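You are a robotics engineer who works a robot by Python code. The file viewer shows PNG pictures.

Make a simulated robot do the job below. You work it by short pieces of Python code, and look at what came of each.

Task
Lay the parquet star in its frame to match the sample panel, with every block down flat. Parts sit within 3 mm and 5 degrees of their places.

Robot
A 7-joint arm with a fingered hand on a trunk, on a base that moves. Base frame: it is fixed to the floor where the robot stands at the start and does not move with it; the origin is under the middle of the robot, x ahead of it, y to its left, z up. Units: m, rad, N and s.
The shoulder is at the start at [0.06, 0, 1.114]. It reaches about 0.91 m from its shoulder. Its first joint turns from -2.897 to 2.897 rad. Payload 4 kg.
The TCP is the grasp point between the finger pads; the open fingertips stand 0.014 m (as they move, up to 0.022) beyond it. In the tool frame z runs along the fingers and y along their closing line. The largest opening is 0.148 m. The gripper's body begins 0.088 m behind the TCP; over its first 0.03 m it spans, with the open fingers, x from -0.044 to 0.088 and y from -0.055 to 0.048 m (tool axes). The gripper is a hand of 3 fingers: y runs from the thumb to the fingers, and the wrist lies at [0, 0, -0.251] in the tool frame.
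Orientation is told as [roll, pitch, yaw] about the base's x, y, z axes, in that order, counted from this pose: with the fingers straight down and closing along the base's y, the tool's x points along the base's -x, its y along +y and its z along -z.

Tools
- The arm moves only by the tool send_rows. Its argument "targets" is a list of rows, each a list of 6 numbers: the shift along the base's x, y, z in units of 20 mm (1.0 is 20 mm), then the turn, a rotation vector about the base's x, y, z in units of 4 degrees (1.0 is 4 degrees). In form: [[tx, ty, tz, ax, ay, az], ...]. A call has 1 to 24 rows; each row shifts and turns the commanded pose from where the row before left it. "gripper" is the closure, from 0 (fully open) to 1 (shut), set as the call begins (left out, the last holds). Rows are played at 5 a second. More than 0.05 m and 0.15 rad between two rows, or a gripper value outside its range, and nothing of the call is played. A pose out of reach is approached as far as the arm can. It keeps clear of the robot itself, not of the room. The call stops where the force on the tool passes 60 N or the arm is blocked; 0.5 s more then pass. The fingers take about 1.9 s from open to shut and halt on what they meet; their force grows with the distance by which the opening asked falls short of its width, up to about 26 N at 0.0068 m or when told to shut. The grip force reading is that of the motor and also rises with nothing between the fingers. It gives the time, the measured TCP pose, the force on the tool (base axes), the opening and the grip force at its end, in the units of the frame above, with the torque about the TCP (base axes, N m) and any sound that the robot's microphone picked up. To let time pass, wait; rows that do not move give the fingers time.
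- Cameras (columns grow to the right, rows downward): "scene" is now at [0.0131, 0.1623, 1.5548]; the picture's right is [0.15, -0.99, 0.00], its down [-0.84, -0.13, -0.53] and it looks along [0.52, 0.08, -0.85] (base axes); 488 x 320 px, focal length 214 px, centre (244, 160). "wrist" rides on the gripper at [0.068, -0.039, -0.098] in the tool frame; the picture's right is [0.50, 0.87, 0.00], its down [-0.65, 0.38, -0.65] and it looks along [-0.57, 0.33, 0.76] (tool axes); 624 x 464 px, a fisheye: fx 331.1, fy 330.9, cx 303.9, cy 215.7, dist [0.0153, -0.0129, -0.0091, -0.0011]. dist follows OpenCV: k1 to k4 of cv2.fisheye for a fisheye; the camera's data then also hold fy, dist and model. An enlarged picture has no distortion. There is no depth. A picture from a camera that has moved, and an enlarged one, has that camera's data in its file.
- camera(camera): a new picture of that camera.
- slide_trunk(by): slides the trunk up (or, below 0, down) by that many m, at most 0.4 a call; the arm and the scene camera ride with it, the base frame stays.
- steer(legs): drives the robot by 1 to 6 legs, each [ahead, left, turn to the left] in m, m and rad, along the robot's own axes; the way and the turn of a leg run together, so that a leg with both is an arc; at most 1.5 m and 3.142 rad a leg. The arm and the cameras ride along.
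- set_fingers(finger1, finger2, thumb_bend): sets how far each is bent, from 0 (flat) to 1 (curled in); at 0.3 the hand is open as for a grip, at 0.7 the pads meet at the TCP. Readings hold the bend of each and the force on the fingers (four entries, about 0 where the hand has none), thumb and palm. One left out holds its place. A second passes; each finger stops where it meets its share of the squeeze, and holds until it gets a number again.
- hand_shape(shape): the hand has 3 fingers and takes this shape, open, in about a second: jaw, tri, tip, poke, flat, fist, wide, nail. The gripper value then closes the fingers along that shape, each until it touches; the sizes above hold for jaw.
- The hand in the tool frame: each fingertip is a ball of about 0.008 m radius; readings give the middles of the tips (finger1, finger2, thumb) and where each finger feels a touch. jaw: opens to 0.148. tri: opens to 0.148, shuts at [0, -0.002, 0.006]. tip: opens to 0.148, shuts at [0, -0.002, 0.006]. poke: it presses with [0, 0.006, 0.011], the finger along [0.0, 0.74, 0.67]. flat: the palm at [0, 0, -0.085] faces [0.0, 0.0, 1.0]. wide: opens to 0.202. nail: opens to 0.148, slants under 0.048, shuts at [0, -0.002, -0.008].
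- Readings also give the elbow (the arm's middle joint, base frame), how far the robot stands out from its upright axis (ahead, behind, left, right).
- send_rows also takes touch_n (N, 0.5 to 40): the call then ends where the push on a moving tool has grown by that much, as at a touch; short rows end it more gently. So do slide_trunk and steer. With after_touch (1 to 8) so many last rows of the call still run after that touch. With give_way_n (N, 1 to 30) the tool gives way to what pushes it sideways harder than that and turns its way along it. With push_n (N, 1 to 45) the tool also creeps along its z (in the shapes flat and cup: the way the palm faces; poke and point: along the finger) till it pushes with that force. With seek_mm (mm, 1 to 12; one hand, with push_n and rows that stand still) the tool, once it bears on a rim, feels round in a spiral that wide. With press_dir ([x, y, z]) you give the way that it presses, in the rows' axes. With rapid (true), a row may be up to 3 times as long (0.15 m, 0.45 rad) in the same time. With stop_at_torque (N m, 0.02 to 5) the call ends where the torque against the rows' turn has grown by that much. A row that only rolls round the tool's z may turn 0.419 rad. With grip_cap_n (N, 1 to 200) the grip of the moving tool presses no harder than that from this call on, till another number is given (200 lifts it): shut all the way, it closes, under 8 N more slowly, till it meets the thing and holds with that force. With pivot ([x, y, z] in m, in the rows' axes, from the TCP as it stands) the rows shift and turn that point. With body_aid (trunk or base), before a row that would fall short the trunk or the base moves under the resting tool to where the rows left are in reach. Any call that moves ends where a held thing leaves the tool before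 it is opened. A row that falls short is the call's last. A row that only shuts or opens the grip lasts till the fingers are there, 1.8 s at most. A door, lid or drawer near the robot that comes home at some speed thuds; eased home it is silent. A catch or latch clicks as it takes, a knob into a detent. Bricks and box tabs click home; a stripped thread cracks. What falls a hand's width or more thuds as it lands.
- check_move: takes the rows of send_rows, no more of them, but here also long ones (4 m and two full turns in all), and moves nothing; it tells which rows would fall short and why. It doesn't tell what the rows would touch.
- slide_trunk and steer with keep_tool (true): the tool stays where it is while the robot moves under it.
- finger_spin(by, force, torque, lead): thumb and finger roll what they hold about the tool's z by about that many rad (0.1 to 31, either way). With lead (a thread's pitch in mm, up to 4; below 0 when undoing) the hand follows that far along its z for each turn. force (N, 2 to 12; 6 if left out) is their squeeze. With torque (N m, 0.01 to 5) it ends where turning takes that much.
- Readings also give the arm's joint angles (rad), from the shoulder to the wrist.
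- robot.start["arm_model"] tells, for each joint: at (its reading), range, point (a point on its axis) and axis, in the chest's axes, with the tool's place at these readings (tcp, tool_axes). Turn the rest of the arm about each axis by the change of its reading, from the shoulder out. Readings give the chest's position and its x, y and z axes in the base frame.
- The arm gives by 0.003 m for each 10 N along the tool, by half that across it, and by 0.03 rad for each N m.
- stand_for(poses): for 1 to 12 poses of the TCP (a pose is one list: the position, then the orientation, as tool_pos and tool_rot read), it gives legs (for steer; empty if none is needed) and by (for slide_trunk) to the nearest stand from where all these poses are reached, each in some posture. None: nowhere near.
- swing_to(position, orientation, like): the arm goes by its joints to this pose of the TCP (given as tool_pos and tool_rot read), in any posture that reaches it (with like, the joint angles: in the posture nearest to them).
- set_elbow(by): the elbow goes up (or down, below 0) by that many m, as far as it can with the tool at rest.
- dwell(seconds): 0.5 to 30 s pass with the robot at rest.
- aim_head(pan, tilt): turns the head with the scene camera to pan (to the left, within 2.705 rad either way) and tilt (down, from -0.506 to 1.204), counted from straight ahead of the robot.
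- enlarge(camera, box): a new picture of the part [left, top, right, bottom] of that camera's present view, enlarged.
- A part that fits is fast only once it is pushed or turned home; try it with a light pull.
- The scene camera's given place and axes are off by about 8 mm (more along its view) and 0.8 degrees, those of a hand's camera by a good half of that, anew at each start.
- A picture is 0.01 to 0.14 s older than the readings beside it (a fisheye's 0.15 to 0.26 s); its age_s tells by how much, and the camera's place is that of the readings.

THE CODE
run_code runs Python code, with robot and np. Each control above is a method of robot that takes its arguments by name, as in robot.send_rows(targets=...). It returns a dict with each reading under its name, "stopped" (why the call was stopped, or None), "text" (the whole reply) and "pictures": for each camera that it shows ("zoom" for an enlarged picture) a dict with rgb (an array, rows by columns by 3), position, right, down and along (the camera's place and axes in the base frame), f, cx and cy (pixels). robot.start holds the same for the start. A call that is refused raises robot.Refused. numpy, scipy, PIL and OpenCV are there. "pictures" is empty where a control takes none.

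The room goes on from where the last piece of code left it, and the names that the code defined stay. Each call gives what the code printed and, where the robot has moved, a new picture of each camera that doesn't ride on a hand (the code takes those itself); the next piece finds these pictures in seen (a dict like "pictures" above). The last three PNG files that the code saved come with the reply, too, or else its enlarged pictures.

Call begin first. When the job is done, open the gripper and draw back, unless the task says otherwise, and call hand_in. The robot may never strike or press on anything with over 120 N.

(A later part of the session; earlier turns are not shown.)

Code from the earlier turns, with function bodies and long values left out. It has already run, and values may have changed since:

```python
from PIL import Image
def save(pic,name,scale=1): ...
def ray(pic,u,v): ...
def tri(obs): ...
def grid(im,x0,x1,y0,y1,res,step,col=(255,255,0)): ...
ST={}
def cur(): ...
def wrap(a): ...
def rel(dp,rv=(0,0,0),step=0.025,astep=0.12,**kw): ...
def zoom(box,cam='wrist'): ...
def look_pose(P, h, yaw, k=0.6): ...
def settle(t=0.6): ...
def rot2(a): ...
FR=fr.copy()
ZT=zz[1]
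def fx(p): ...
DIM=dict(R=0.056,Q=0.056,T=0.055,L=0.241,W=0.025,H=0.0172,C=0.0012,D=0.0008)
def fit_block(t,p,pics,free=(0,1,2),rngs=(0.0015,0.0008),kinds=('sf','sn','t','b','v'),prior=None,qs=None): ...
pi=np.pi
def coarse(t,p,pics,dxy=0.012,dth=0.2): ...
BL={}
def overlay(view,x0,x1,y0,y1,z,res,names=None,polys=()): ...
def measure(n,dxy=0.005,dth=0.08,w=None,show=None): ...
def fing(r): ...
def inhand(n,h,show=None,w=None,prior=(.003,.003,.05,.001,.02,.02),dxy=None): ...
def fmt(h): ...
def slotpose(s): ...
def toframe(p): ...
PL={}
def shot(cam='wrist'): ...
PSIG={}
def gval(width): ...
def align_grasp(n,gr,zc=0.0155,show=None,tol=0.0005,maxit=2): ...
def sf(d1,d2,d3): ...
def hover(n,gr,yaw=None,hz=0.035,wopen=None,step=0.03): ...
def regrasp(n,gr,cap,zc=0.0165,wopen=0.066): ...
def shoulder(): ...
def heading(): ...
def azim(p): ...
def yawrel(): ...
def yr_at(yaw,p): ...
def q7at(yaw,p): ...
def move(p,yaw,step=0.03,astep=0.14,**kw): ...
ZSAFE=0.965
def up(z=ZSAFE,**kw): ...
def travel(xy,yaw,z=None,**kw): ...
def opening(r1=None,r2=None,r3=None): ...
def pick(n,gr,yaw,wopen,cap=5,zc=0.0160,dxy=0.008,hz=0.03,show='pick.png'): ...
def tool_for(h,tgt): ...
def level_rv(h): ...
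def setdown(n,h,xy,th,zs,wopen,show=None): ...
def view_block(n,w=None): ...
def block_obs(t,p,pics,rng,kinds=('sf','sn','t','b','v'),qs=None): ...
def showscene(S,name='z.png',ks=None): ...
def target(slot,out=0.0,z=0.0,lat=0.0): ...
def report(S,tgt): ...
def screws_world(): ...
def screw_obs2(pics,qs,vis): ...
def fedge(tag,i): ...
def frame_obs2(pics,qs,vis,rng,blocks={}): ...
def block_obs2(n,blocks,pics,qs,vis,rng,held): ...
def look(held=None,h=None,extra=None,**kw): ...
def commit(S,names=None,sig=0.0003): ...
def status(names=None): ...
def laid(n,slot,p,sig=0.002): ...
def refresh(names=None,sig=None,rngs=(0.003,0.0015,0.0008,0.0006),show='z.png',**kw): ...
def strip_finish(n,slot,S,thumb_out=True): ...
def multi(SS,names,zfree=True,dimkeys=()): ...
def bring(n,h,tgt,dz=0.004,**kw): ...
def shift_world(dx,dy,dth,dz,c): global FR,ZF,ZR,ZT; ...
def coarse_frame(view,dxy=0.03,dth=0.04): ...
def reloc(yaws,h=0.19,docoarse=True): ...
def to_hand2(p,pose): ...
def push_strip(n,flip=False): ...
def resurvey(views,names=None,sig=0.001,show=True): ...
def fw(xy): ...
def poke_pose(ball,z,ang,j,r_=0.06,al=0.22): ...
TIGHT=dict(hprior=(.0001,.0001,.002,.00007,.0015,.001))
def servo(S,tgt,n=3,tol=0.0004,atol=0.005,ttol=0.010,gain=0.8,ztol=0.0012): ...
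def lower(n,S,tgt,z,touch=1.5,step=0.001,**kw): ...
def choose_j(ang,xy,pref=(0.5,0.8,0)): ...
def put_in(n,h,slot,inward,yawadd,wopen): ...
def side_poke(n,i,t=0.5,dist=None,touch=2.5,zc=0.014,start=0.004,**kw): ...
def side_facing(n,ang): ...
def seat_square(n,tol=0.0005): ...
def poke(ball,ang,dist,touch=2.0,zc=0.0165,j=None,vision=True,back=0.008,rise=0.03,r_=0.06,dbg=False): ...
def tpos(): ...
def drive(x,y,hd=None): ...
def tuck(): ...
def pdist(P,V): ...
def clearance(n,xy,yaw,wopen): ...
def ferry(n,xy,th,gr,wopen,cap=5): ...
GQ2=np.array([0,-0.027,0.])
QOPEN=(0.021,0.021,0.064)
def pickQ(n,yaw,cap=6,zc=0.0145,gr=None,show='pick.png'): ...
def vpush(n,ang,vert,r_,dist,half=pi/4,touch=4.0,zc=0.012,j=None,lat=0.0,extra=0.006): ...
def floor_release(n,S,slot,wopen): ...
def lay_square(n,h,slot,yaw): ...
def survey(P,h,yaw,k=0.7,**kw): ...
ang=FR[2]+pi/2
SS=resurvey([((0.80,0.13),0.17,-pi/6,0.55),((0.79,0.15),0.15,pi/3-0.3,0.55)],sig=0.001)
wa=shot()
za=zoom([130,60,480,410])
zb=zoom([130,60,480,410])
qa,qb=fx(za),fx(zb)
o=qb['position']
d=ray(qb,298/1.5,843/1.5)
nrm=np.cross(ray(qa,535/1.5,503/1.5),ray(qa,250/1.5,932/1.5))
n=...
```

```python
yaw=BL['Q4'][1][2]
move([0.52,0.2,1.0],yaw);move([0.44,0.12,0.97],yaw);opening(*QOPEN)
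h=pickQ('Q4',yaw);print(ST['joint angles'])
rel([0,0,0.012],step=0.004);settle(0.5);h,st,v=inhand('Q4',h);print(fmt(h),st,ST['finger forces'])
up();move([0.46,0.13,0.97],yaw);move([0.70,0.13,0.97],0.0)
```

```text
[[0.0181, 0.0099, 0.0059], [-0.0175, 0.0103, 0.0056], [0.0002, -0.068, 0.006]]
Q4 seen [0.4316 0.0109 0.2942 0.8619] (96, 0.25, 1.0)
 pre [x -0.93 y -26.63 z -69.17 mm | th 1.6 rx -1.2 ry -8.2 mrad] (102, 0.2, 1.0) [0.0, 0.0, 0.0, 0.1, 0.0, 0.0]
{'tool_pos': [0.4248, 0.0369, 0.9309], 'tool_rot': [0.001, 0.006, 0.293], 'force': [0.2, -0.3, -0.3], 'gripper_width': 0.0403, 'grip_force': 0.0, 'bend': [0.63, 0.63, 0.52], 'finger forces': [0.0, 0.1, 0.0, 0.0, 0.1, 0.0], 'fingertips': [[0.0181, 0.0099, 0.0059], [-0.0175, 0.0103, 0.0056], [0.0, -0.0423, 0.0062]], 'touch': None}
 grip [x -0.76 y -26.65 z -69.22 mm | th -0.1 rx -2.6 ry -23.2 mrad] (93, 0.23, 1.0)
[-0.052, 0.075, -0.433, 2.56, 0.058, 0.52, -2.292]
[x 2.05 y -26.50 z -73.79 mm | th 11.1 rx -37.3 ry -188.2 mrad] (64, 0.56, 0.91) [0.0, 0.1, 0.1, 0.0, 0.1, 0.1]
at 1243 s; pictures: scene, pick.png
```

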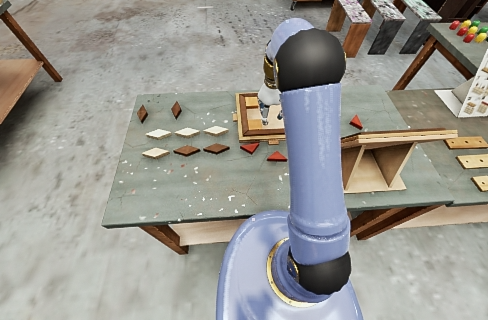

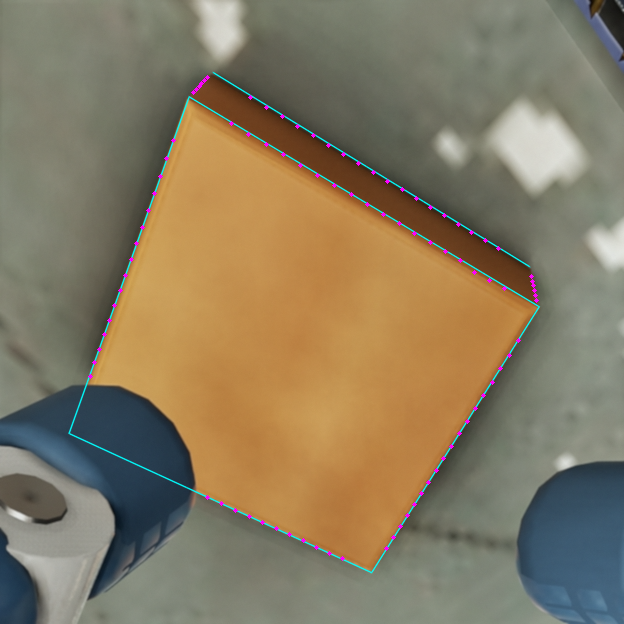

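```python
import inspect
BL['Q4'][1]=np.array([0.4316,0.0109,0.2942,0.862,0,0])
up(0.99)
move([0.60,0.10,0.99],0.1)
drive(0.045,0.10)
print(ST['tool_pos'],ST['joint angles'],ST['chest position'])
p=BL['Q4'][1];yaw=0.2942
t=np.r_[p[:2]-rot2(yaw)@GQ2[:2],0.885]
p0,Rc=cur()
r=robot.check_move(targets=[list(np.r_[(t+[0,0,0.08]-p0)/0.02,0,0,(yaw-0.1)/np.radians(4)]),[0,0,-4,0,0,0]]);print(r['text'])
```

```text
base [0.0423, 0.1011, 0.0] None [0.522, 0.327, 0.327, 0.312]
[0.5103, 0.0727, 0.9927] [-0.209, 0.323, -0.326, 1.96, 0.136, 0.885, -1.862] [0.0451, 0.1005, 1.1113]
every row is in reach
fingertips at the last pose, as now bent (base frame): [[0.405, 0.042, 0.878], [0.439, 0.052, 0.877], [0.437, -0.003, 0.877]]
at 1246 s; pictures: scene
```

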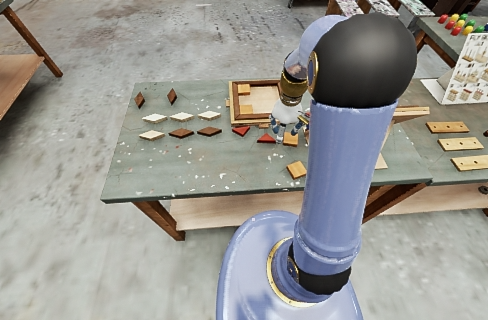

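```python
def pickQ(n,yaw,cap=6,zc=0.0145,gr=None,show='pick.png'):
    gr=GQ2 if gr is None else gr
    p=BL[n][1];up();move([*(p[:2]-rot2(yaw)@gr[:2]),max(ZSAFE,ST['tool_pos'][2]-0.03)],yaw,grip_cap_n=cap);opening(*QOPEN)
    move([*(p[:2]-rot2(yaw)@gr[:2]),p[3]+0.052],yaw,step=0.015);settle(0.5);print(ST['tool_pos'],ST['fingertips'])
    assert abs(ST['tool_pos'][2]-p[3]-0.052)<0.004
    p,st,v=measure(n,0.008,0.1);BL[n][1]=p;print(n,'seen',p[:4].round(4),st);assert st and st[2]>0.7
    h,st=align_grasp(n,gr,zc);print(' pre',fmt(h),st,ST['finger forces']);assert st[2]>0.7 and np.abs(h[:2]-gr[:2]).max()<0.003 and abs(h[3]+zc+0.006)<0.003
    r=opening(None,None,0.040);r=settle(0.5);fing(r);h[1]+=0.005
    h1,st,v=inhand(n,h,show,dxy=0.006);print(' grip',fmt(h1),st);return h1
h=pickQ('Q4',0.2942)
```

```text
[0.4229, 0.0373, 0.9133] [[0.0181, 0.0099, 0.0059], [-0.0175, 0.0103, 0.0056], [-0.0004, -0.0665, 0.0062]]
Q4 seen [0.4311 0.011  0.293  0.8615] (102, 0.27, 0.96)
 pre [x -0.64 y -26.80 z -19.78 mm | th -4.2 rx -1.1 ry 0.7 mrad] (89, 0.25, 1.0) [0.0, 0.0, 0.1, 0.0, 0.1, 0.1]
{'tool_pos': [0.4242, 0.0361, 0.8818], 'tool_rot': [0.002, 0.001, 0.298], 'force': [0.4, 0.4, 0.6], 'gripper_width': 0.0549, 'grip_force': 6.5, 'bend': [0.62, 0.63, 0.45], 'finger forces': [2.8, 3.3, 0.0, 0.1, 6.2, 0.0], 'fingertips': [[0.0182, 0.0123, 0.0055], [-0.0182, 0.0119, 0.0061], [0.0005, -0.0553, 0.0067]], 'touch': [[0.0185, 0.0051, 0.0062], [-0.018, 0.0057, 0.006], [-0.0003, -0.0502, 0.0064]]}
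 grip [x -0.47 y -21.72 z -20.04 mm | th 0.2 rx -7.3 ry -15.0 mrad] (86, 0.46, 0.99)
at 1255 s; pictures: scene, pick.png
```

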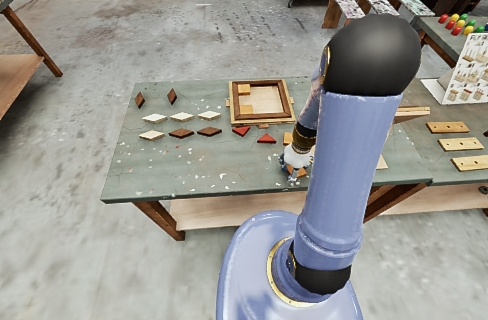

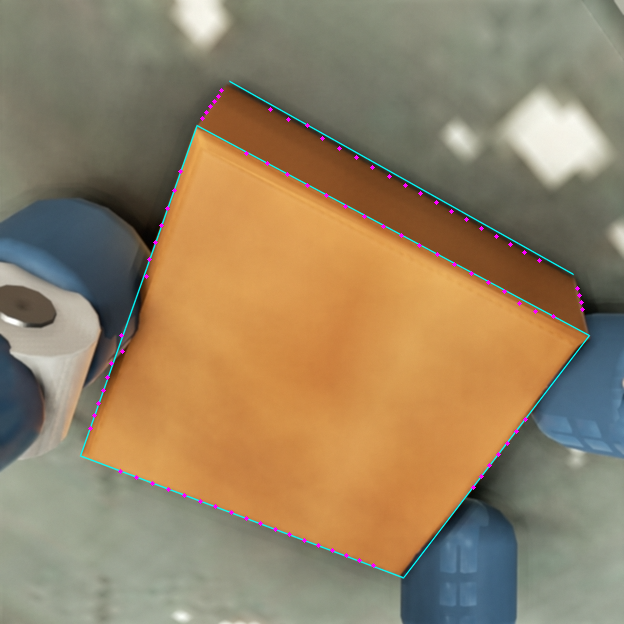

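```python
up(0.985);settle(0.5)
h,st,v=inhand('Q4',h,None,dxy=0.003);print(fmt(h),st,ST['finger forces']);assert st[2]>0.7 and ST['grip_force']>4
move([0.55,0.10,0.985],0.0)
drive(0.135,0.11)
move([0.70,0.12,0.985],-1.5);print(ST['joint angles'])
S=lay_square('Q4',h,'Q2',pi-0.02)
```

```text
[x -0.09 y -21.73 z -20.40 mm | th 5.6 rx -11.1 ry -41.0 mrad] (82, 0.51, 0.98) [2.8, 3.4, 0.0, 0.0, 6.1, 0.0]
base [0.14, 0.1113, -0.002] None [0.561, 0.33, 0.328, 0.316]
[-0.445, 0.628, -0.6, 1.585, 0.387, 1.052, -0.332]
dx -1.66 dy -0.39 dz 1.55 | th -3.3 rx 10.4 ry 33.5 [x 0.08 y -21.91 z -20.42 mm | th 4.8 rx -12.9 ry -28.0 mrad] (246, 0.23) (65, 0.11) sd [0.29 0.24 0.21]
dx 0.46 dy -0.37 dz 1.33 | th -5.5 rx -2.5 ry 6.4 [x 0.09 y -21.91 z -20.40 mm | th 4.8 rx -12.9 ry -28.2 mrad] (246, 0.12) (59, 0.15) sd [0.29 0.25 0.21]
STOP stopped in row 15: the force on the tool changed by as much as was asked; the commanded pose now lies on the row's line, as far along as the tool got
 down [0.7633, 0.0342, 0.8943] 0.0006 [2.7, 3.4, 0.1, 0.0, 6.0, 0.0]
 vpush 0 went 49.0 of 43.7 [0.0, 1.7, 0.0, 0.0, 2.3, 0.2] [2.7, 3.6, 1.0]
Q4@Q2 out 0.89 lat -0.17 mm  turn 1.8 mrad
at 1296 s; pictures: scene, z.png
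```

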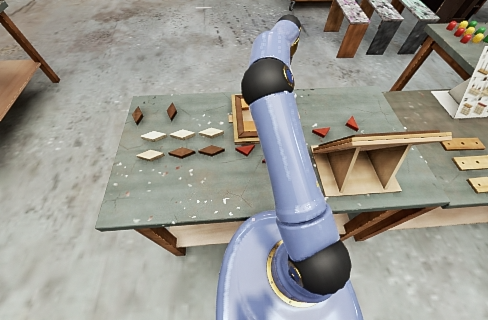

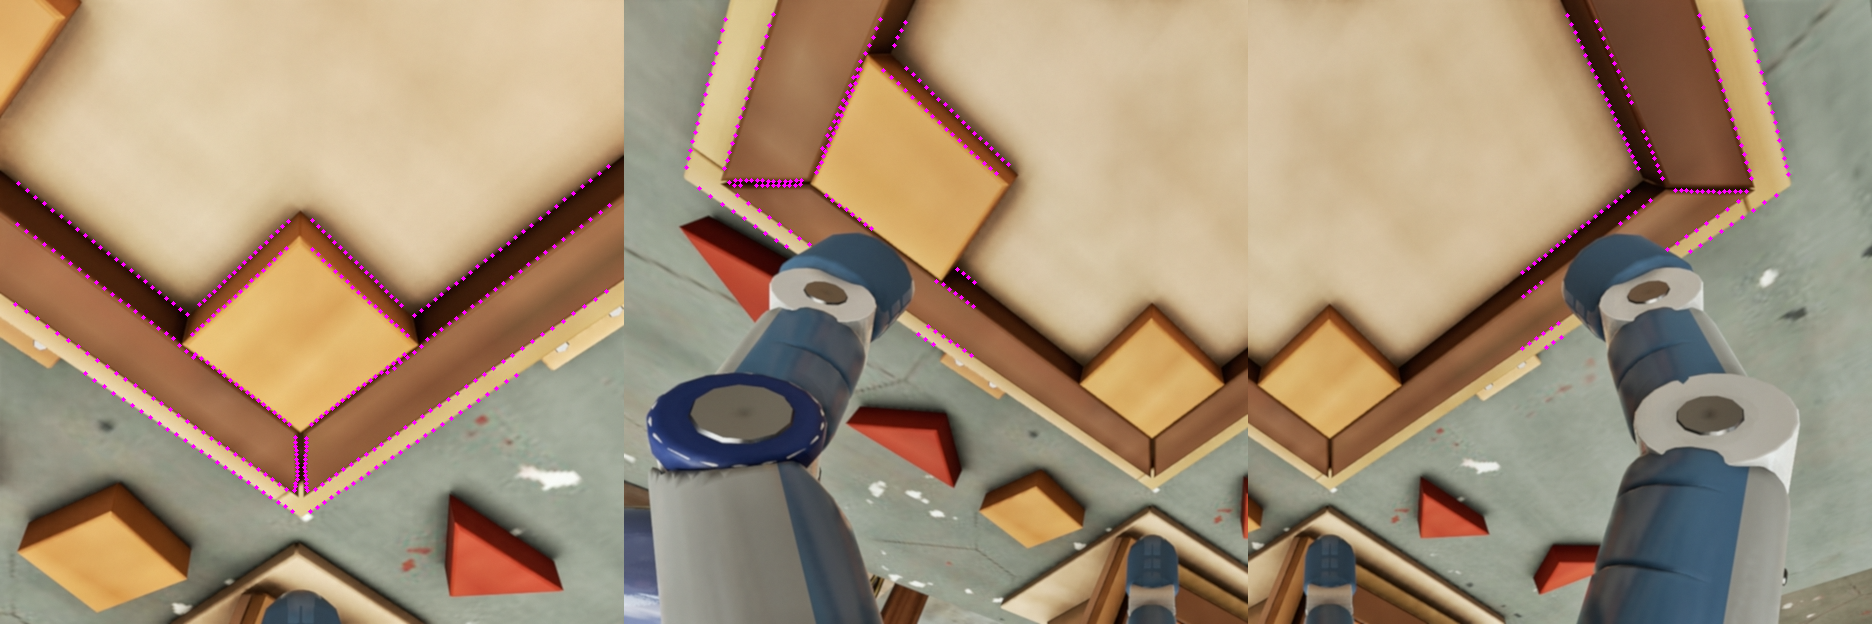

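```python
GT=np.array([0,-0.0005,0.])
p=BL['T2'][1];print(clearance('T2',p[:2],p[2],0.050),q7at(p[2],p))
up();move([0.68,0.10,0.99],p[2])
h=pick('T2',GT,p[2],0.050,cap=5,zc=0.015);fing(ST)
```

```text
(np.float64(0.030392078981543114), 'Q3') 0.08132426409723781
T2 seen [ 0.588   0.1008 -1.6886  0.8611] (74, 0.12, 1.0)
 pre [x -1.09 y -1.02 z -20.78 mm | th -1.2 rx 2.7 ry 8.0 mrad] (74, 0.14, 1.0)
 pre [x -1.20 y -1.12 z -20.45 mm | th -1.1 rx 2.7 ry 8.0 mrad] (74, 0.11, 1.0)
 held [x -0.81 y -1.23 z -20.48 mm | th 7.2 rx 8.7 ry -5.1 mrad] (51, 0.19, 1.0) [3.2, 3.0, 0.0, 0.1, 4.5, 0.1] 0.0319
{'tool_pos': [0.588, 0.1, 0.8932], 'tool_rot': [-0.003, -0.006, -1.688], 'force': [-0.7, -0.4, -0.5], 'gripper_width': 0.0319, 'grip_force': 5.0, 'bend': [0.62, 0.63, 0.61], 'finger forces': [3.2, 3.0, 0.0, 0.1, 4.5, 0.1], 'fingertips': [[0.0202, 0.0107, 0.0049], [-0.0195, 0.0108, 0.0048], [-0.0002, -0.0246, 0.0047]], 'touch': [[0.0149, 0.0073, 0.005], [-0.0145, 0.0058, 0.0055], [0.0002, -0.0183, 0.0052]]}
at 1309 s; pictures: scene, pick.png
```

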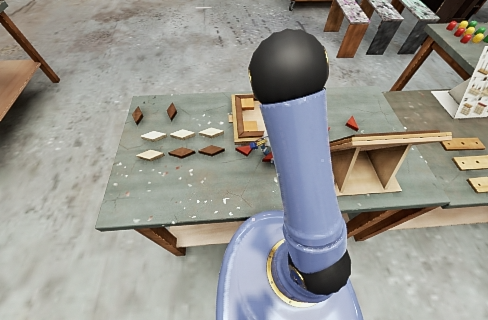

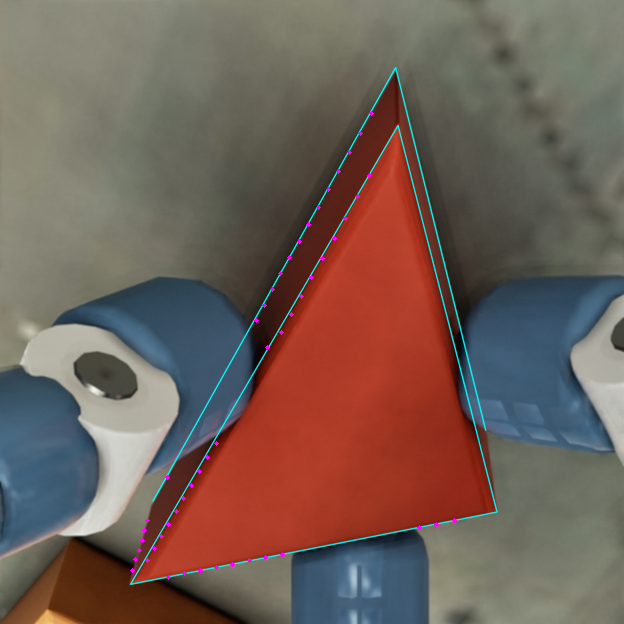

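```python
for n in ('Q1','Q2','Q4'): print(n,(toframe(BL[n][1])*1e3).round(2))
up()
S,tgt=put_in('T2',h,'T2',0.032,0,0.040)
showscene(S)
```

```text
Q1 [68.05 68.01  0.39]
Q2 [-68.09  68.28  -0.6 ]
Q4 [ -68.35  -68.11 3143.37]
dx 0.57 dy -0.23 dz 2.19 | th 5.9 rx 2.0 ry -28.4 [x -0.64 y -1.22 z -20.47 mm | th 9.2 rx 22.3 ry 0.7 mrad] (396, 0.22) (42, 0.06) sd [0.18 0.16 0.13]
dx 0.80 dy -0.20 dz 1.83 | th 5.5 rx 4.5 ry -6.1 [x -0.63 y -1.22 z -20.46 mm | th 9.3 rx 22.4 ry 0.7 mrad] (404, 0.19) (42, 0.05) sd [0.19 0.16 0.13]
dx 0.03 dy 0.04 dz 2.65 | th 5.3 rx 4.5 ry -6.1 [x -0.63 y -1.22 z -20.46 mm | th 9.2 rx 22.5 ry 0.8 mrad] (405, 0.2) (42, 0.06) sd [0.19 0.16 0.13]
at 1317 s; pictures: scene, z.png
```

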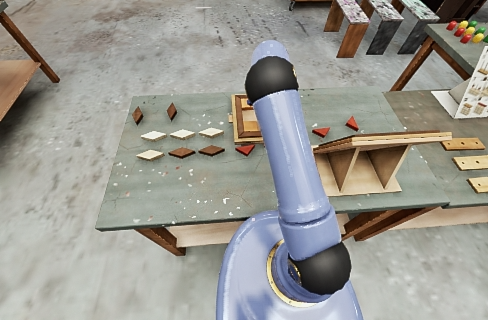

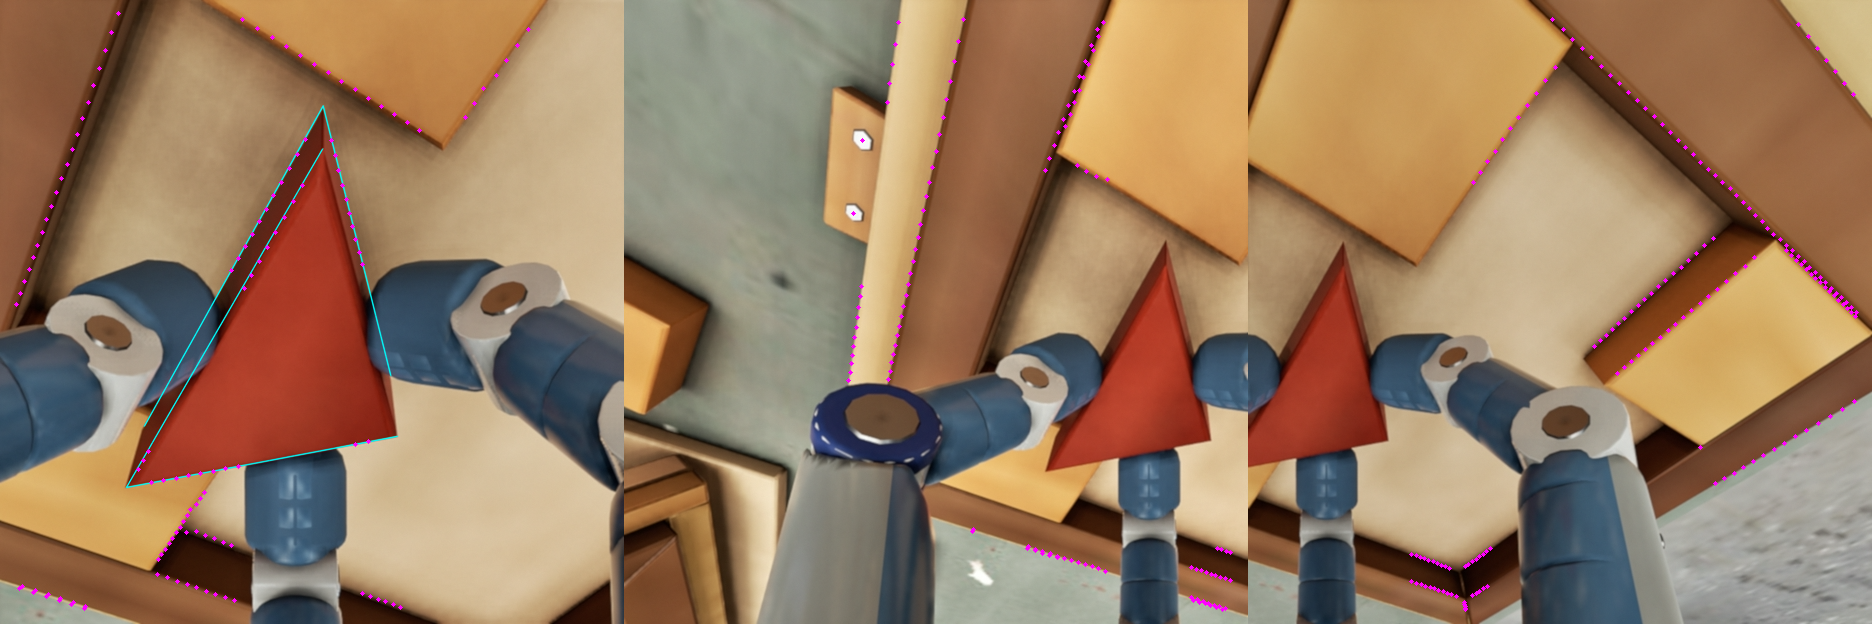

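```python
S,r=lower('T2',S,tgt,0.010,step=0.002,**TIGHT)
assert not r['stopped']
floor_release('T2',S,'T2',0.040)
S=refresh(['T2'],0.0015);status(['T2'])
```

```text
free [4.0, 2.6, 0.1, 0.0, 5.2, 0.0] [0.2, -0.3, -0.6]
dx -0.11 dy -0.12 dz 9.80 | th 7.7 rx 3.7 ry -5.9 [x -0.60 y -1.24 z -20.43 mm | th 11.3 rx 22.3 ry 0.5 mrad] (282, 0.17) (41, 0.14) sd [0.18 0.2  0.14]
STOP stopped in row 7: the force on the tool changed by as much as was asked; the commanded pose now lies on the row's line, as far along as the tool got
 down [0.7598, 0.097, 0.8932] -0.0006 [4.0, 2.8, 0.1, 0.0, 5.4, 0.0]
T2@T2 out -32.22 lat -0.09 mm  turn 16.0 mrad
at 1325 s; pictures: scene, z.png
```

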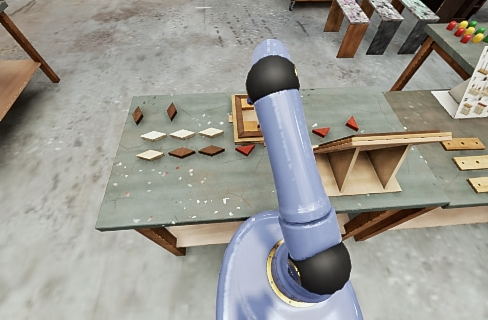

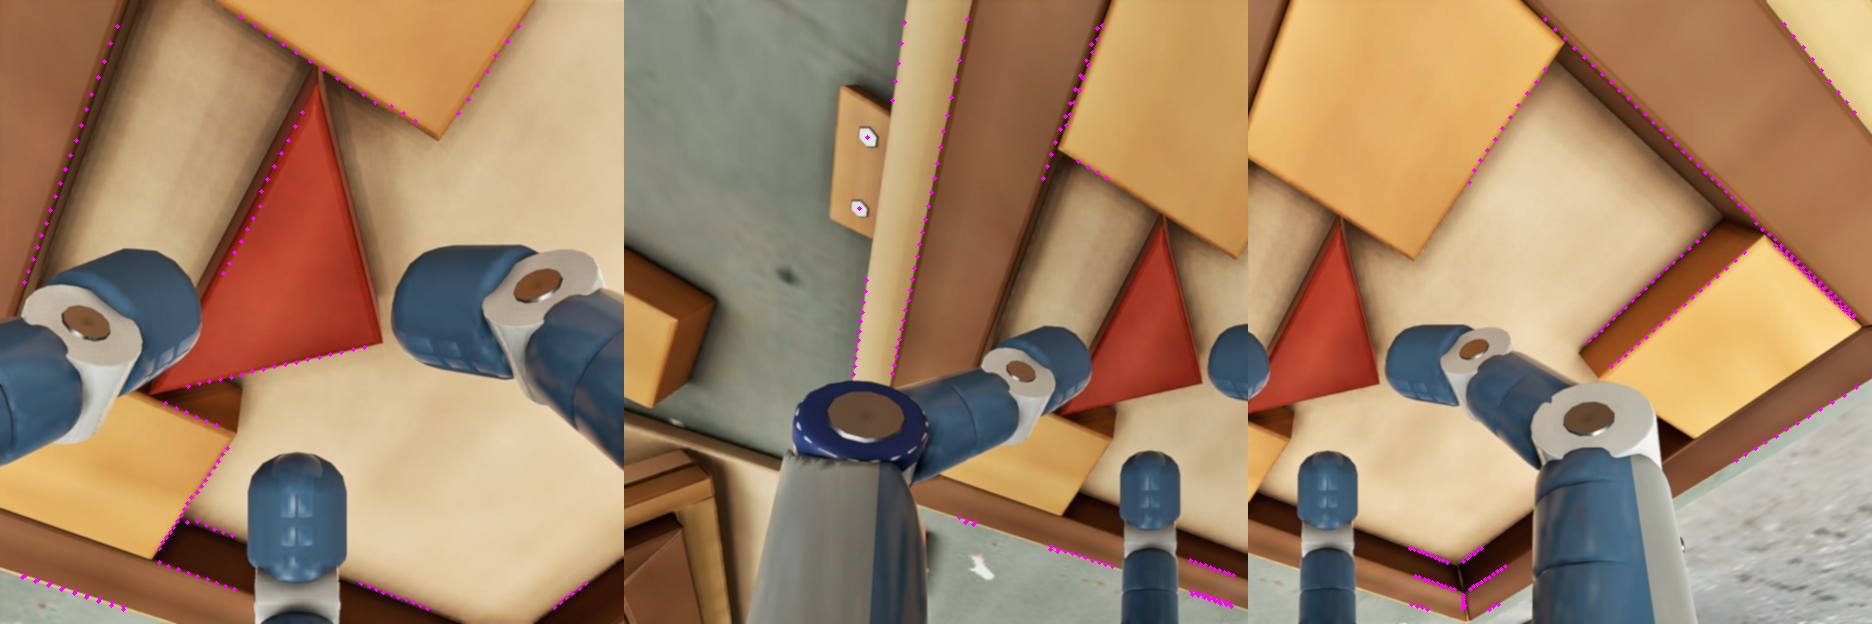

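```python
def push_tri(n,slot,inward):
    s=slotpose(slot);u=s[:2]-FR[:2];ang=np.arctan2(u[1],u[0])
    went=vpush(n,ang,0.0227,0.022,inward+0.001,touch=3.0,extra=0.006)
    if went is None: return
    BL[n][1][:3]=target(slot,0.0006)[:3];PSIG[n]=0.0015
    S=survey(s[:2],0.13,ang-pi/6,0.6);commit(S,[n]);status([n]);showscene(S);return S
S=push_tri('T2','T2',0.032)
```

```text
STOP stopped in row 20: the force on the tool changed by as much as was asked; the commanded pose now lies on the row's line, as far along as the tool got
 vpush 0 went 38.7 of 38.0 [0.0, 0.7, 0.0, 0.0, 1.2, 0.0] [1.8, 0.4, 0.1]
T2@T2 out 0.90 lat -0.19 mm  turn 1.6 mrad
at 1344 s; pictures: scene, z.png
```

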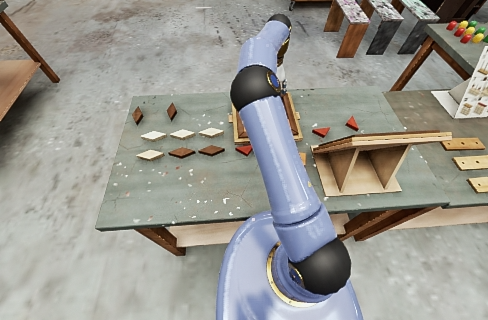

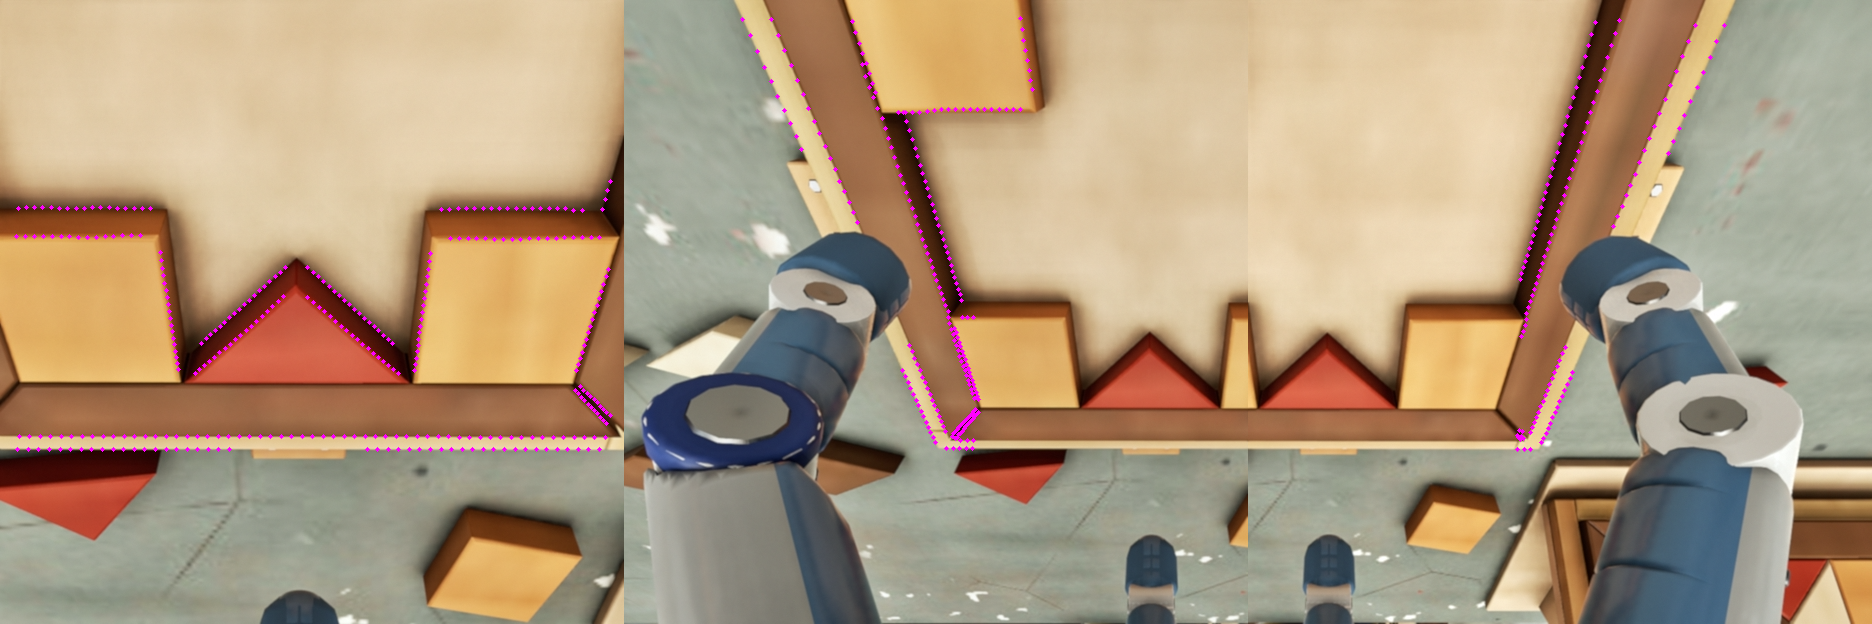

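```python
up(0.99);print(ST['tool_pos'],ST['tool_rot'],ST['joint angles'],ST['elbow'])
move([0.66,0.13,0.99],-0.276,gripper=gval(0.06));print(ST['joint angles'],ST['elbow'])
move([0.59,0.08,0.975],-0.276)
h=pickQ('Q3',-0.276)
```

```text
[0.7853, 0.0967, 0.9917] [0.004, -0.01, 2.602] [-0.426, 0.998, -0.955, 1.107, 0.771, 1.388, 1.696] [0.4785, 0.2052, 1.2783]
[-0.291, 0.461, -0.316, 1.759, 0.171, 0.953, -1.388] [0.3785, 0.1522, 1.3982]
[0.5816, 0.0297, 0.9115] [[0.0179, 0.0106, 0.0057], [-0.0175, 0.0098, 0.0049], [-0.0003, -0.0679, 0.006]]
Q3 seen [ 0.5748  0.0049 -0.2791  0.8613] (101, 0.28, 1.0)
 pre [x 0.40 y -26.45 z -21.25 mm | th 0.9 rx -1.3 ry 0.7 mrad] (90, 0.23, 0.98) [0.0, 0.0, 0.1, 0.0, 0.0, 0.0]
{'tool_pos': [0.5821, 0.03, 0.883], 'tool_rot': [0.001, 0.001, -0.278], 'force': [0.3, -0.3, 1.1], 'gripper_width': 0.0546, 'grip_force': 6.3, 'bend': [0.63, 0.62, 0.47], 'finger forces': [3.5, 2.9, 0.0, 0.0, 6.5, 0.1], 'fingertips': [[0.0182, 0.0115, 0.006], [-0.0175, 0.0124, 0.0062], [0.0004, -0.055, 0.0068]], 'touch': [[0.0174, 0.0064, 0.0056], [-0.0181, 0.0058, 0.0064], [0.0001, -0.0496, 0.0066]]}
 grip [x 0.86 y -21.79 z -21.39 mm | th -7.8 rx -1.0 ry -14.0 mrad] (85, 0.27, 0.99)
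at 1360 s; pictures: scene, pick.png
```

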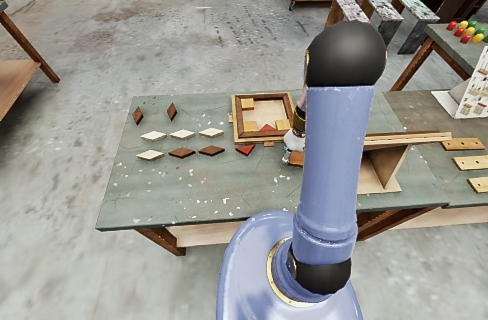

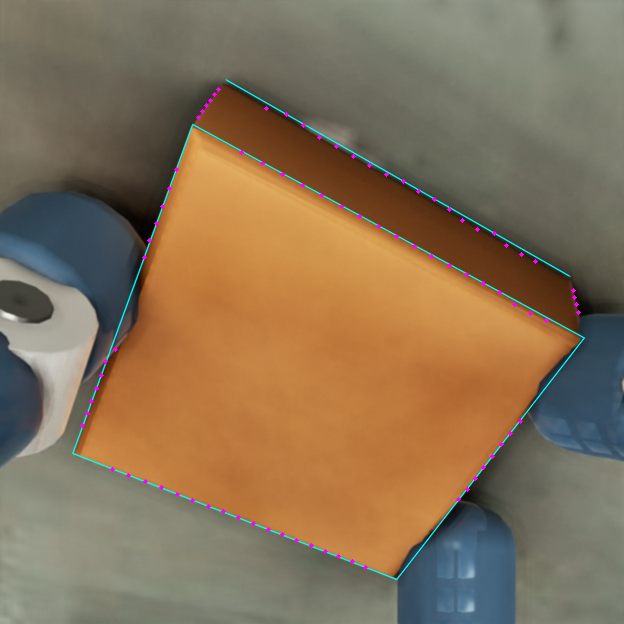

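```python
up(0.955);move([0.65,0.08,0.965],-0.2);settle(0.5)
h,st,v=inhand('Q3',h,None,dxy=0.003);print(fmt(h),st,ST['finger forces'],ST['chest position']);assert st[2]>0.7 and ST['grip_force']>4
def chk(poses):
    p0,Rc=cur();y0=yawrel();rows=[]
    for p,yaw in poses:
        y1=yr_at(yaw,p);rows.append([float(x) for x in np.r_[(np.array(p)-p0)/0.02,0,0,(y1-y0)/np.radians(4)]]);p0=np.array(p);y0=y1
    print(robot.check_move(targets=rows)['text'])
for inw in (0.037,0.05):
    tgt=target('Q3',-inw);tgt[2]=-0.02;txy,yaw=tool_for(h,tgt);print(txy,yaw)
    chk([([*txy,0.965],yaw),([*txy,0.92],yaw),([*txy,0.89],yaw)])
chk([([0.845,0.055,0.92],-1.3),([0.845,0.055,0.89],-1.3)])
```

```text
[x 1.53 y -21.82 z -21.97 mm | th -9.0 rx -3.3 ry -36.5 mrad] (84, 0.24, 0.99) [3.5, 3.0, 0.1, 0.0, 6.4, 0.0] [0.1407, 0.1096, 1.1146]
[0.84442529 0.07723267] -0.01101906288583847
every row is in reach
fingertips at the last pose, as now bent (base frame): [[0.825, 0.09, 0.884], [0.862, 0.09, 0.884], [0.843, 0.023, 0.883]]
[0.8354159  0.08660449] -0.01101906288583847
every row is in reach
fingertips at the last pose, as now bent (base frame): [[0.816, 0.1, 0.884], [0.853, 0.099, 0.884], [0.834, 0.033, 0.883]]
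every row is in reach
fingertips at the last pose, as now bent (base frame): [[0.85, 0.076, 0.884], [0.86, 0.041, 0.884], [0.791, 0.041, 0.883]]
at 1363 s; pictures: scene, 2137_zoom.png
```

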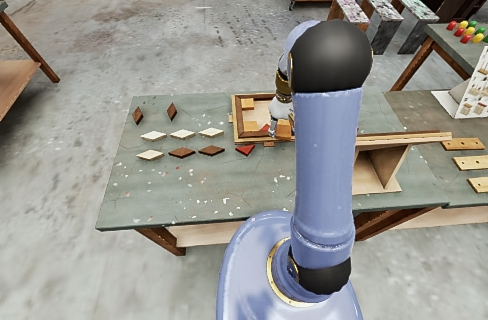

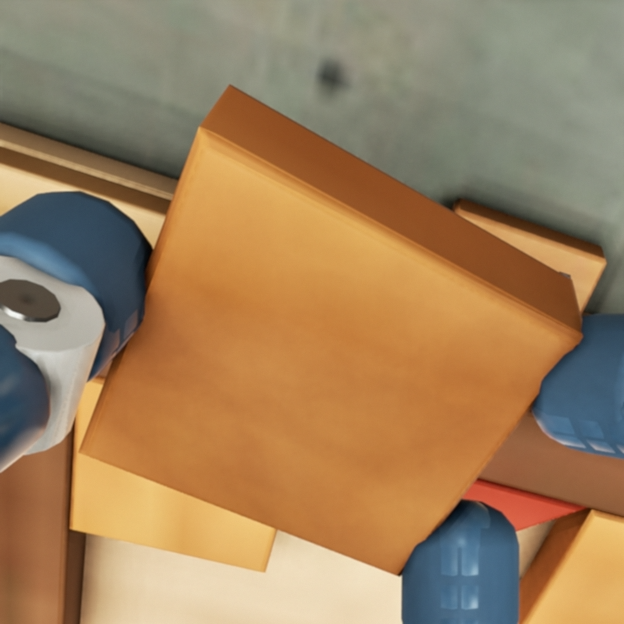

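```python
s=slotpose('Q3');add=np.round(wrap(-0.02+h[2]-s[2])/(pi/2))*pi/2
S,tgt=put_in('Q3',h,'Q3',0.043,add,None);print(ST['joint angles'])
floor_release('Q3',S,'Q3',None)
S=refresh(['Q3'],0.0015);status(['Q3'])
```

```text
dx 0.12 dy 1.77 dz 3.07 | th -2.0 rx -1.7 ry -30.0 [x 1.57 y -21.87 z -21.55 mm | th -13.2 rx -3.7 ry -25.4 mrad] (341, 0.17) (64, 0.4) sd [0.25 0.21 0.13]
dx -0.88 dy 0.37 dz -0.63 | th -3.3 rx -0.0 ry 1.0 [x 1.57 y -21.79 z -21.56 mm | th -14.2 rx -4.2 ry -25.6 mrad] (360, 0.17) (58, 0.38) sd [0.25 0.2  0.13]
dx 0.41 dy -0.70 dz -0.26 | th -3.5 rx 0.2 ry 0.8 [x 1.58 y -21.77 z -21.57 mm | th -14.8 rx -4.5 ry -25.9 mrad] (360, 0.17) (58, 0.38) sd [0.25 0.2  0.13]
[-0.026, 1.182, -0.23, 0.63, 0.22, 1.37, -1.677]
STOP stopped in row 13: the force on the tool changed by as much as was asked; the commanded pose now lies on the row's line, as far along as the tool got
 down [0.8425, 0.0811, 0.895] 0.0001 [3.3, 3.0, 0.0, 0.0, 6.5, 0.0]
Q3@Q3 out -39.07 lat -1.58 mm  turn -4.6 mrad
at 1376 s; pictures: scene, z.png
```

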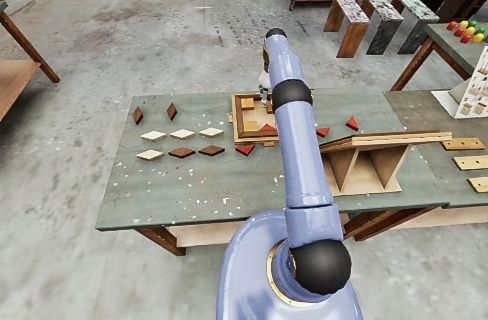

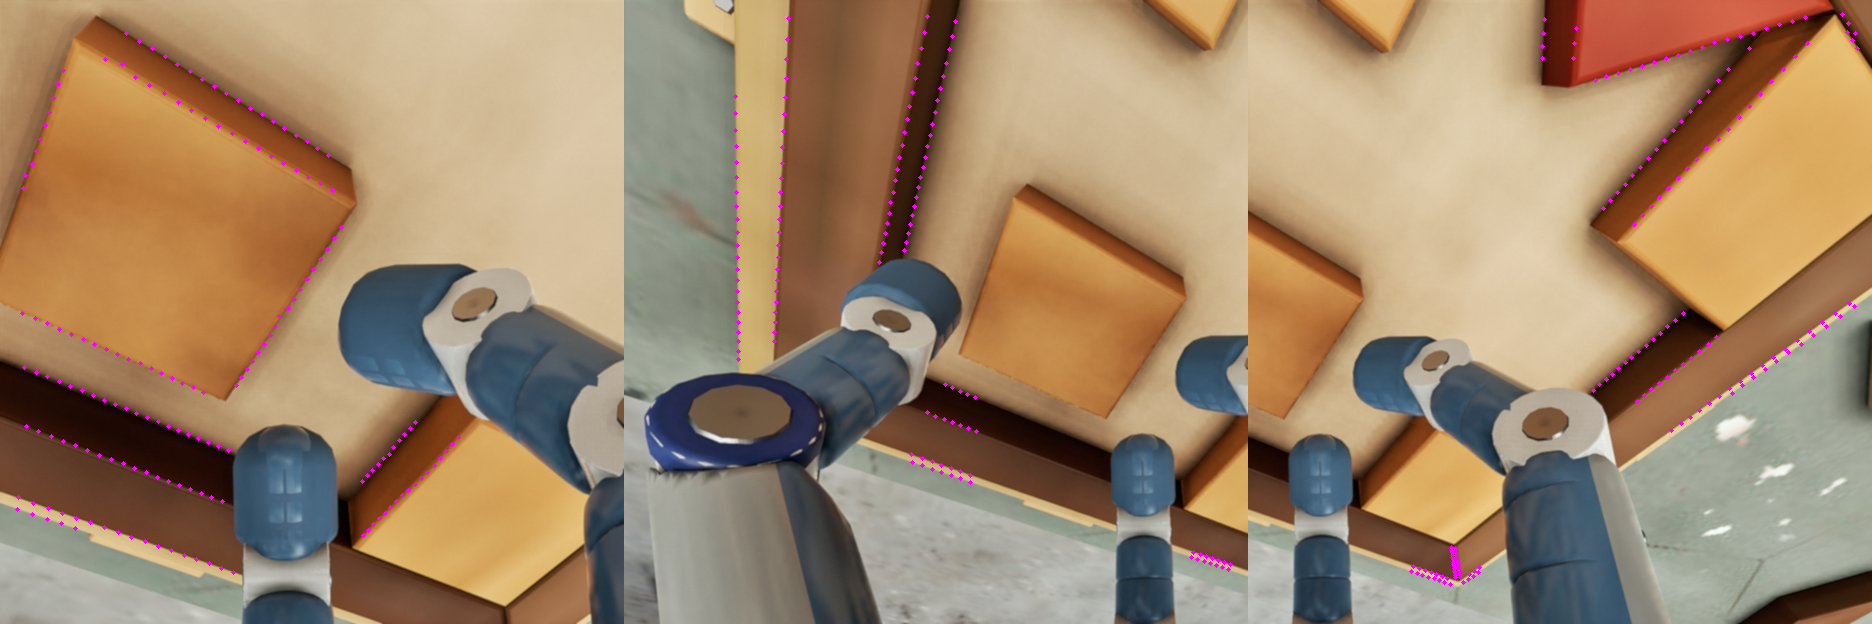

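```python
tuck();print(ST['tool_pos'],ST['stands out'],ST['elbow'])
drive(-0.04,0.11)
drive(-0.04,1.23)
```

```text
[0.4997, 0.0766, 1.1719] [0.429, 0.33, 0.328, 0.316] [0.175, 0.0842, 1.4518]
base [-0.0421, 0.107, -0.004] None [0.429, 0.332, 0.328, 0.318]
base [-0.0497, 1.2357, 0.015] None [0.429, 0.332, 0.328, 0.31]
at 1390 s; pictures: scene
```

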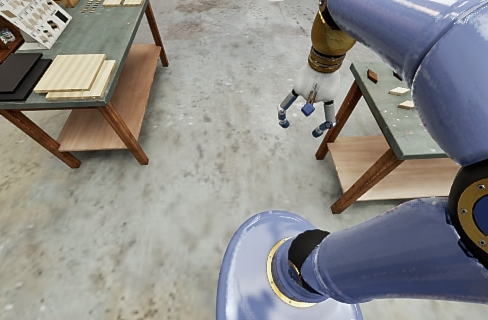

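```python
drive(0.7,1.22,0.0)
drive(1.55,1.22)
drive(1.55,1.22,-pi/2)
drive(1.55,1.22,pi)
drive(1.55,0.06,pi)
```

```text
base [0.692, 1.2157, -0.018] None [0.429, 0.296, 0.328, 0.307]
base [1.5477, 1.2189, -0.02] None [0.429, 0.318, 0.327, 0.303]
base [1.549, 1.2162, -1.558] None [0.429, 0.348, 0.328, 0.306]
base [1.5497, 1.2191, 3.119] None [0.429, 0.323, 0.328, 0.309]
base [1.5684, 0.0626, -3.109] None [0.429, 0.322, 0.328, 0.32]
at 1419 s; pictures: scene
```

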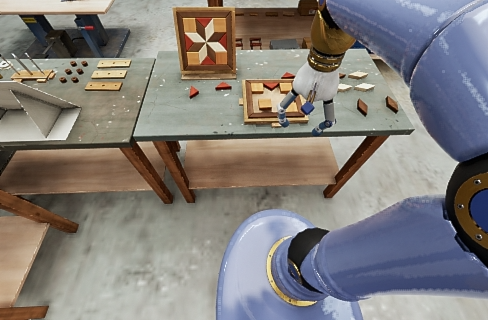

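```python
drive(1.5,0.06,pi)
drive(1.283,0.06,pi)
print(ST['tool_pos'],ST['joint angles'],ST['chest position'],ST['elbow'])
move([0.85,0.09,1.06],pi-1.0)
PSIG['Q3']=0.003
S=survey(FR[:2],0.19,pi-0.9,0.62);print(S['e'].round(4),S['q']);commit(S,['Q3']);status();showscene(S)
```

```text
base [1.4978, 0.0573, 3.145] None [0.428, 0.334, 0.328, 0.318]
base [1.2891, 0.0607, -3.14] None [0.428, 0.337, 0.328, 0.317]
[0.9307, 0.0905, 1.1725] [-0.333, -0.194, -0.372, 1.946, -0.07, 1.379, -0.585] [1.2889, 0.0605, 1.1129] [1.2544, 0.0841, 1.4491]
[-0.0002 -0.0015  0.0014 -0.0008  0.0013 -0.002 ] (1108, 0.2)
S1@S1 out 0.45 lat -0.19 mm  turn 0.9 mrad
S4@S3 out 0.32 lat -0.03 mm  turn -1.1 mrad
S2@S0 out 0.47 lat -0.96 mm  turn 1.7 mrad
S3@S2 out 0.39 lat -0.71 mm  turn 1.8 mrad
Q1@Q0 out 0.56 lat 0.06 mm  turn -5.7 mrad
Q2@Q1 out 0.97 lat -0.12 mm  turn 0.6 mrad
Q4@Q2 out 0.71 lat -0.13 mm  turn 2.1 mrad
T2@T2 out 0.85 lat -0.24 mm  turn 0.6 mrad
Q3@Q3 out -39.47 lat -1.28 mm  turn 3.7 mrad
at 1425 s; pictures: scene, z.png
```

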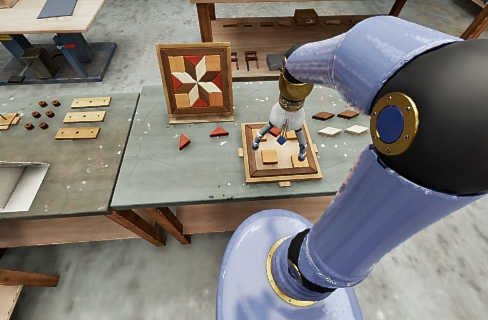

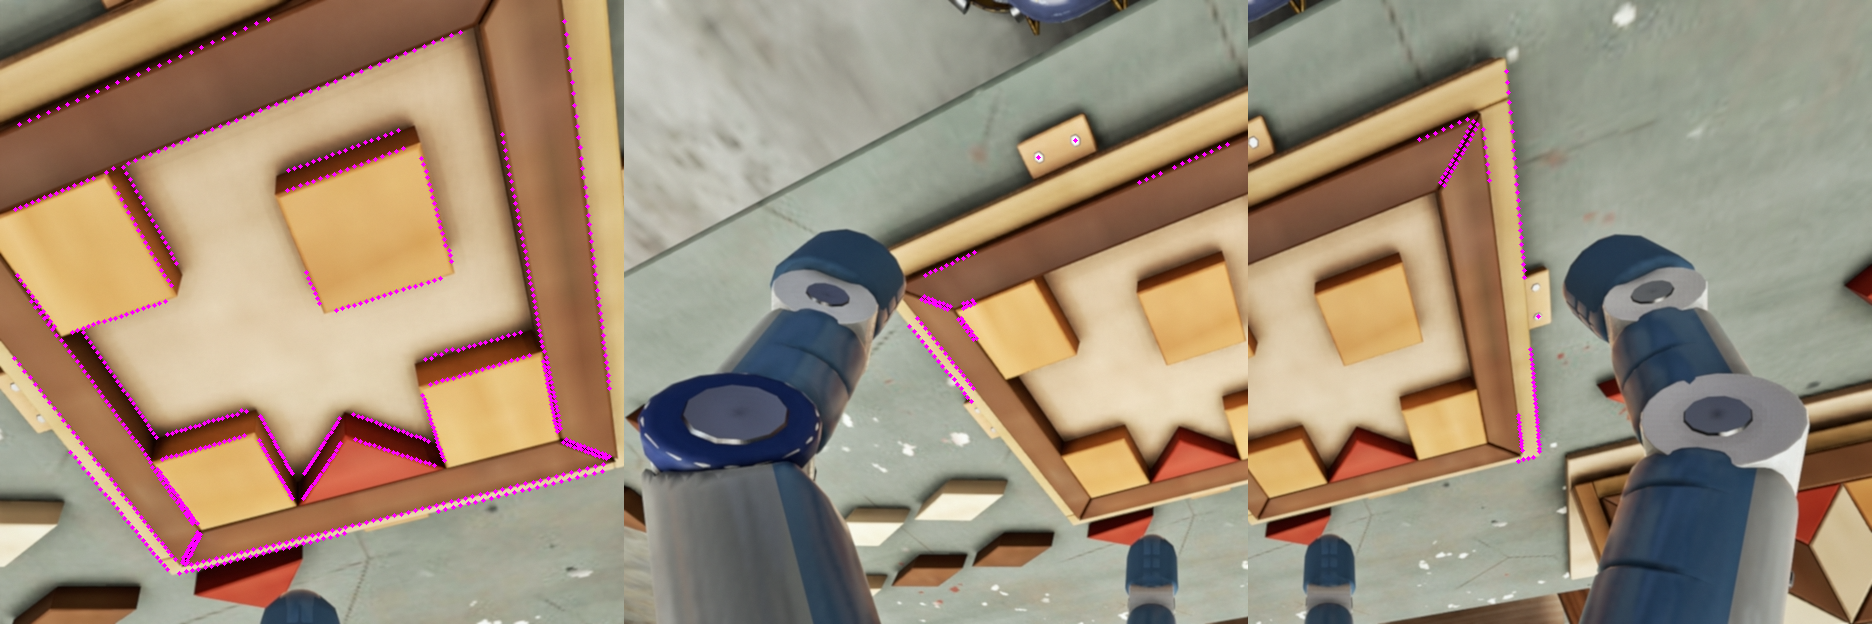

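```python
n='Q3';slot='Q3';s=slotpose(slot);u=s[:2]-FR[:2];ang=np.arctan2(u[1],u[0]);th=BL[n][1][2]
went=vpush(n,ang,0.0391,0.028,0.0405)
BL[n][1][:2]=target(slot,0.001)[:2];yaw=ang-pi/6
if abs(q7at(yaw,s))>2.7: yaw+=0.7*np.sign(q7at(yaw,s))
PSIG[n]=0.0015;S=survey(s[:2],0.13,yaw,0.6);commit(S,[n]);status([n]);showscene(S);print((toframe(BL[n][1])*1e3).round(2))
```

```text
STOP stopped in row 23: the force on the tool changed by as much as was asked; the commanded pose now lies on the row's line, as far along as the tool got
 vpush 1 went 46.2 of 45.5 [0.4, 0.1, 0.0, 0.0, 1.4, 0.0] [-0.6, 0.7, -0.4]
Q3@Q3 out 0.95 lat -0.20 mm  turn 5.7 mrad
[ 68.13 -68.41   5.7 ]
at 1445 s; pictures: scene, z.png
```

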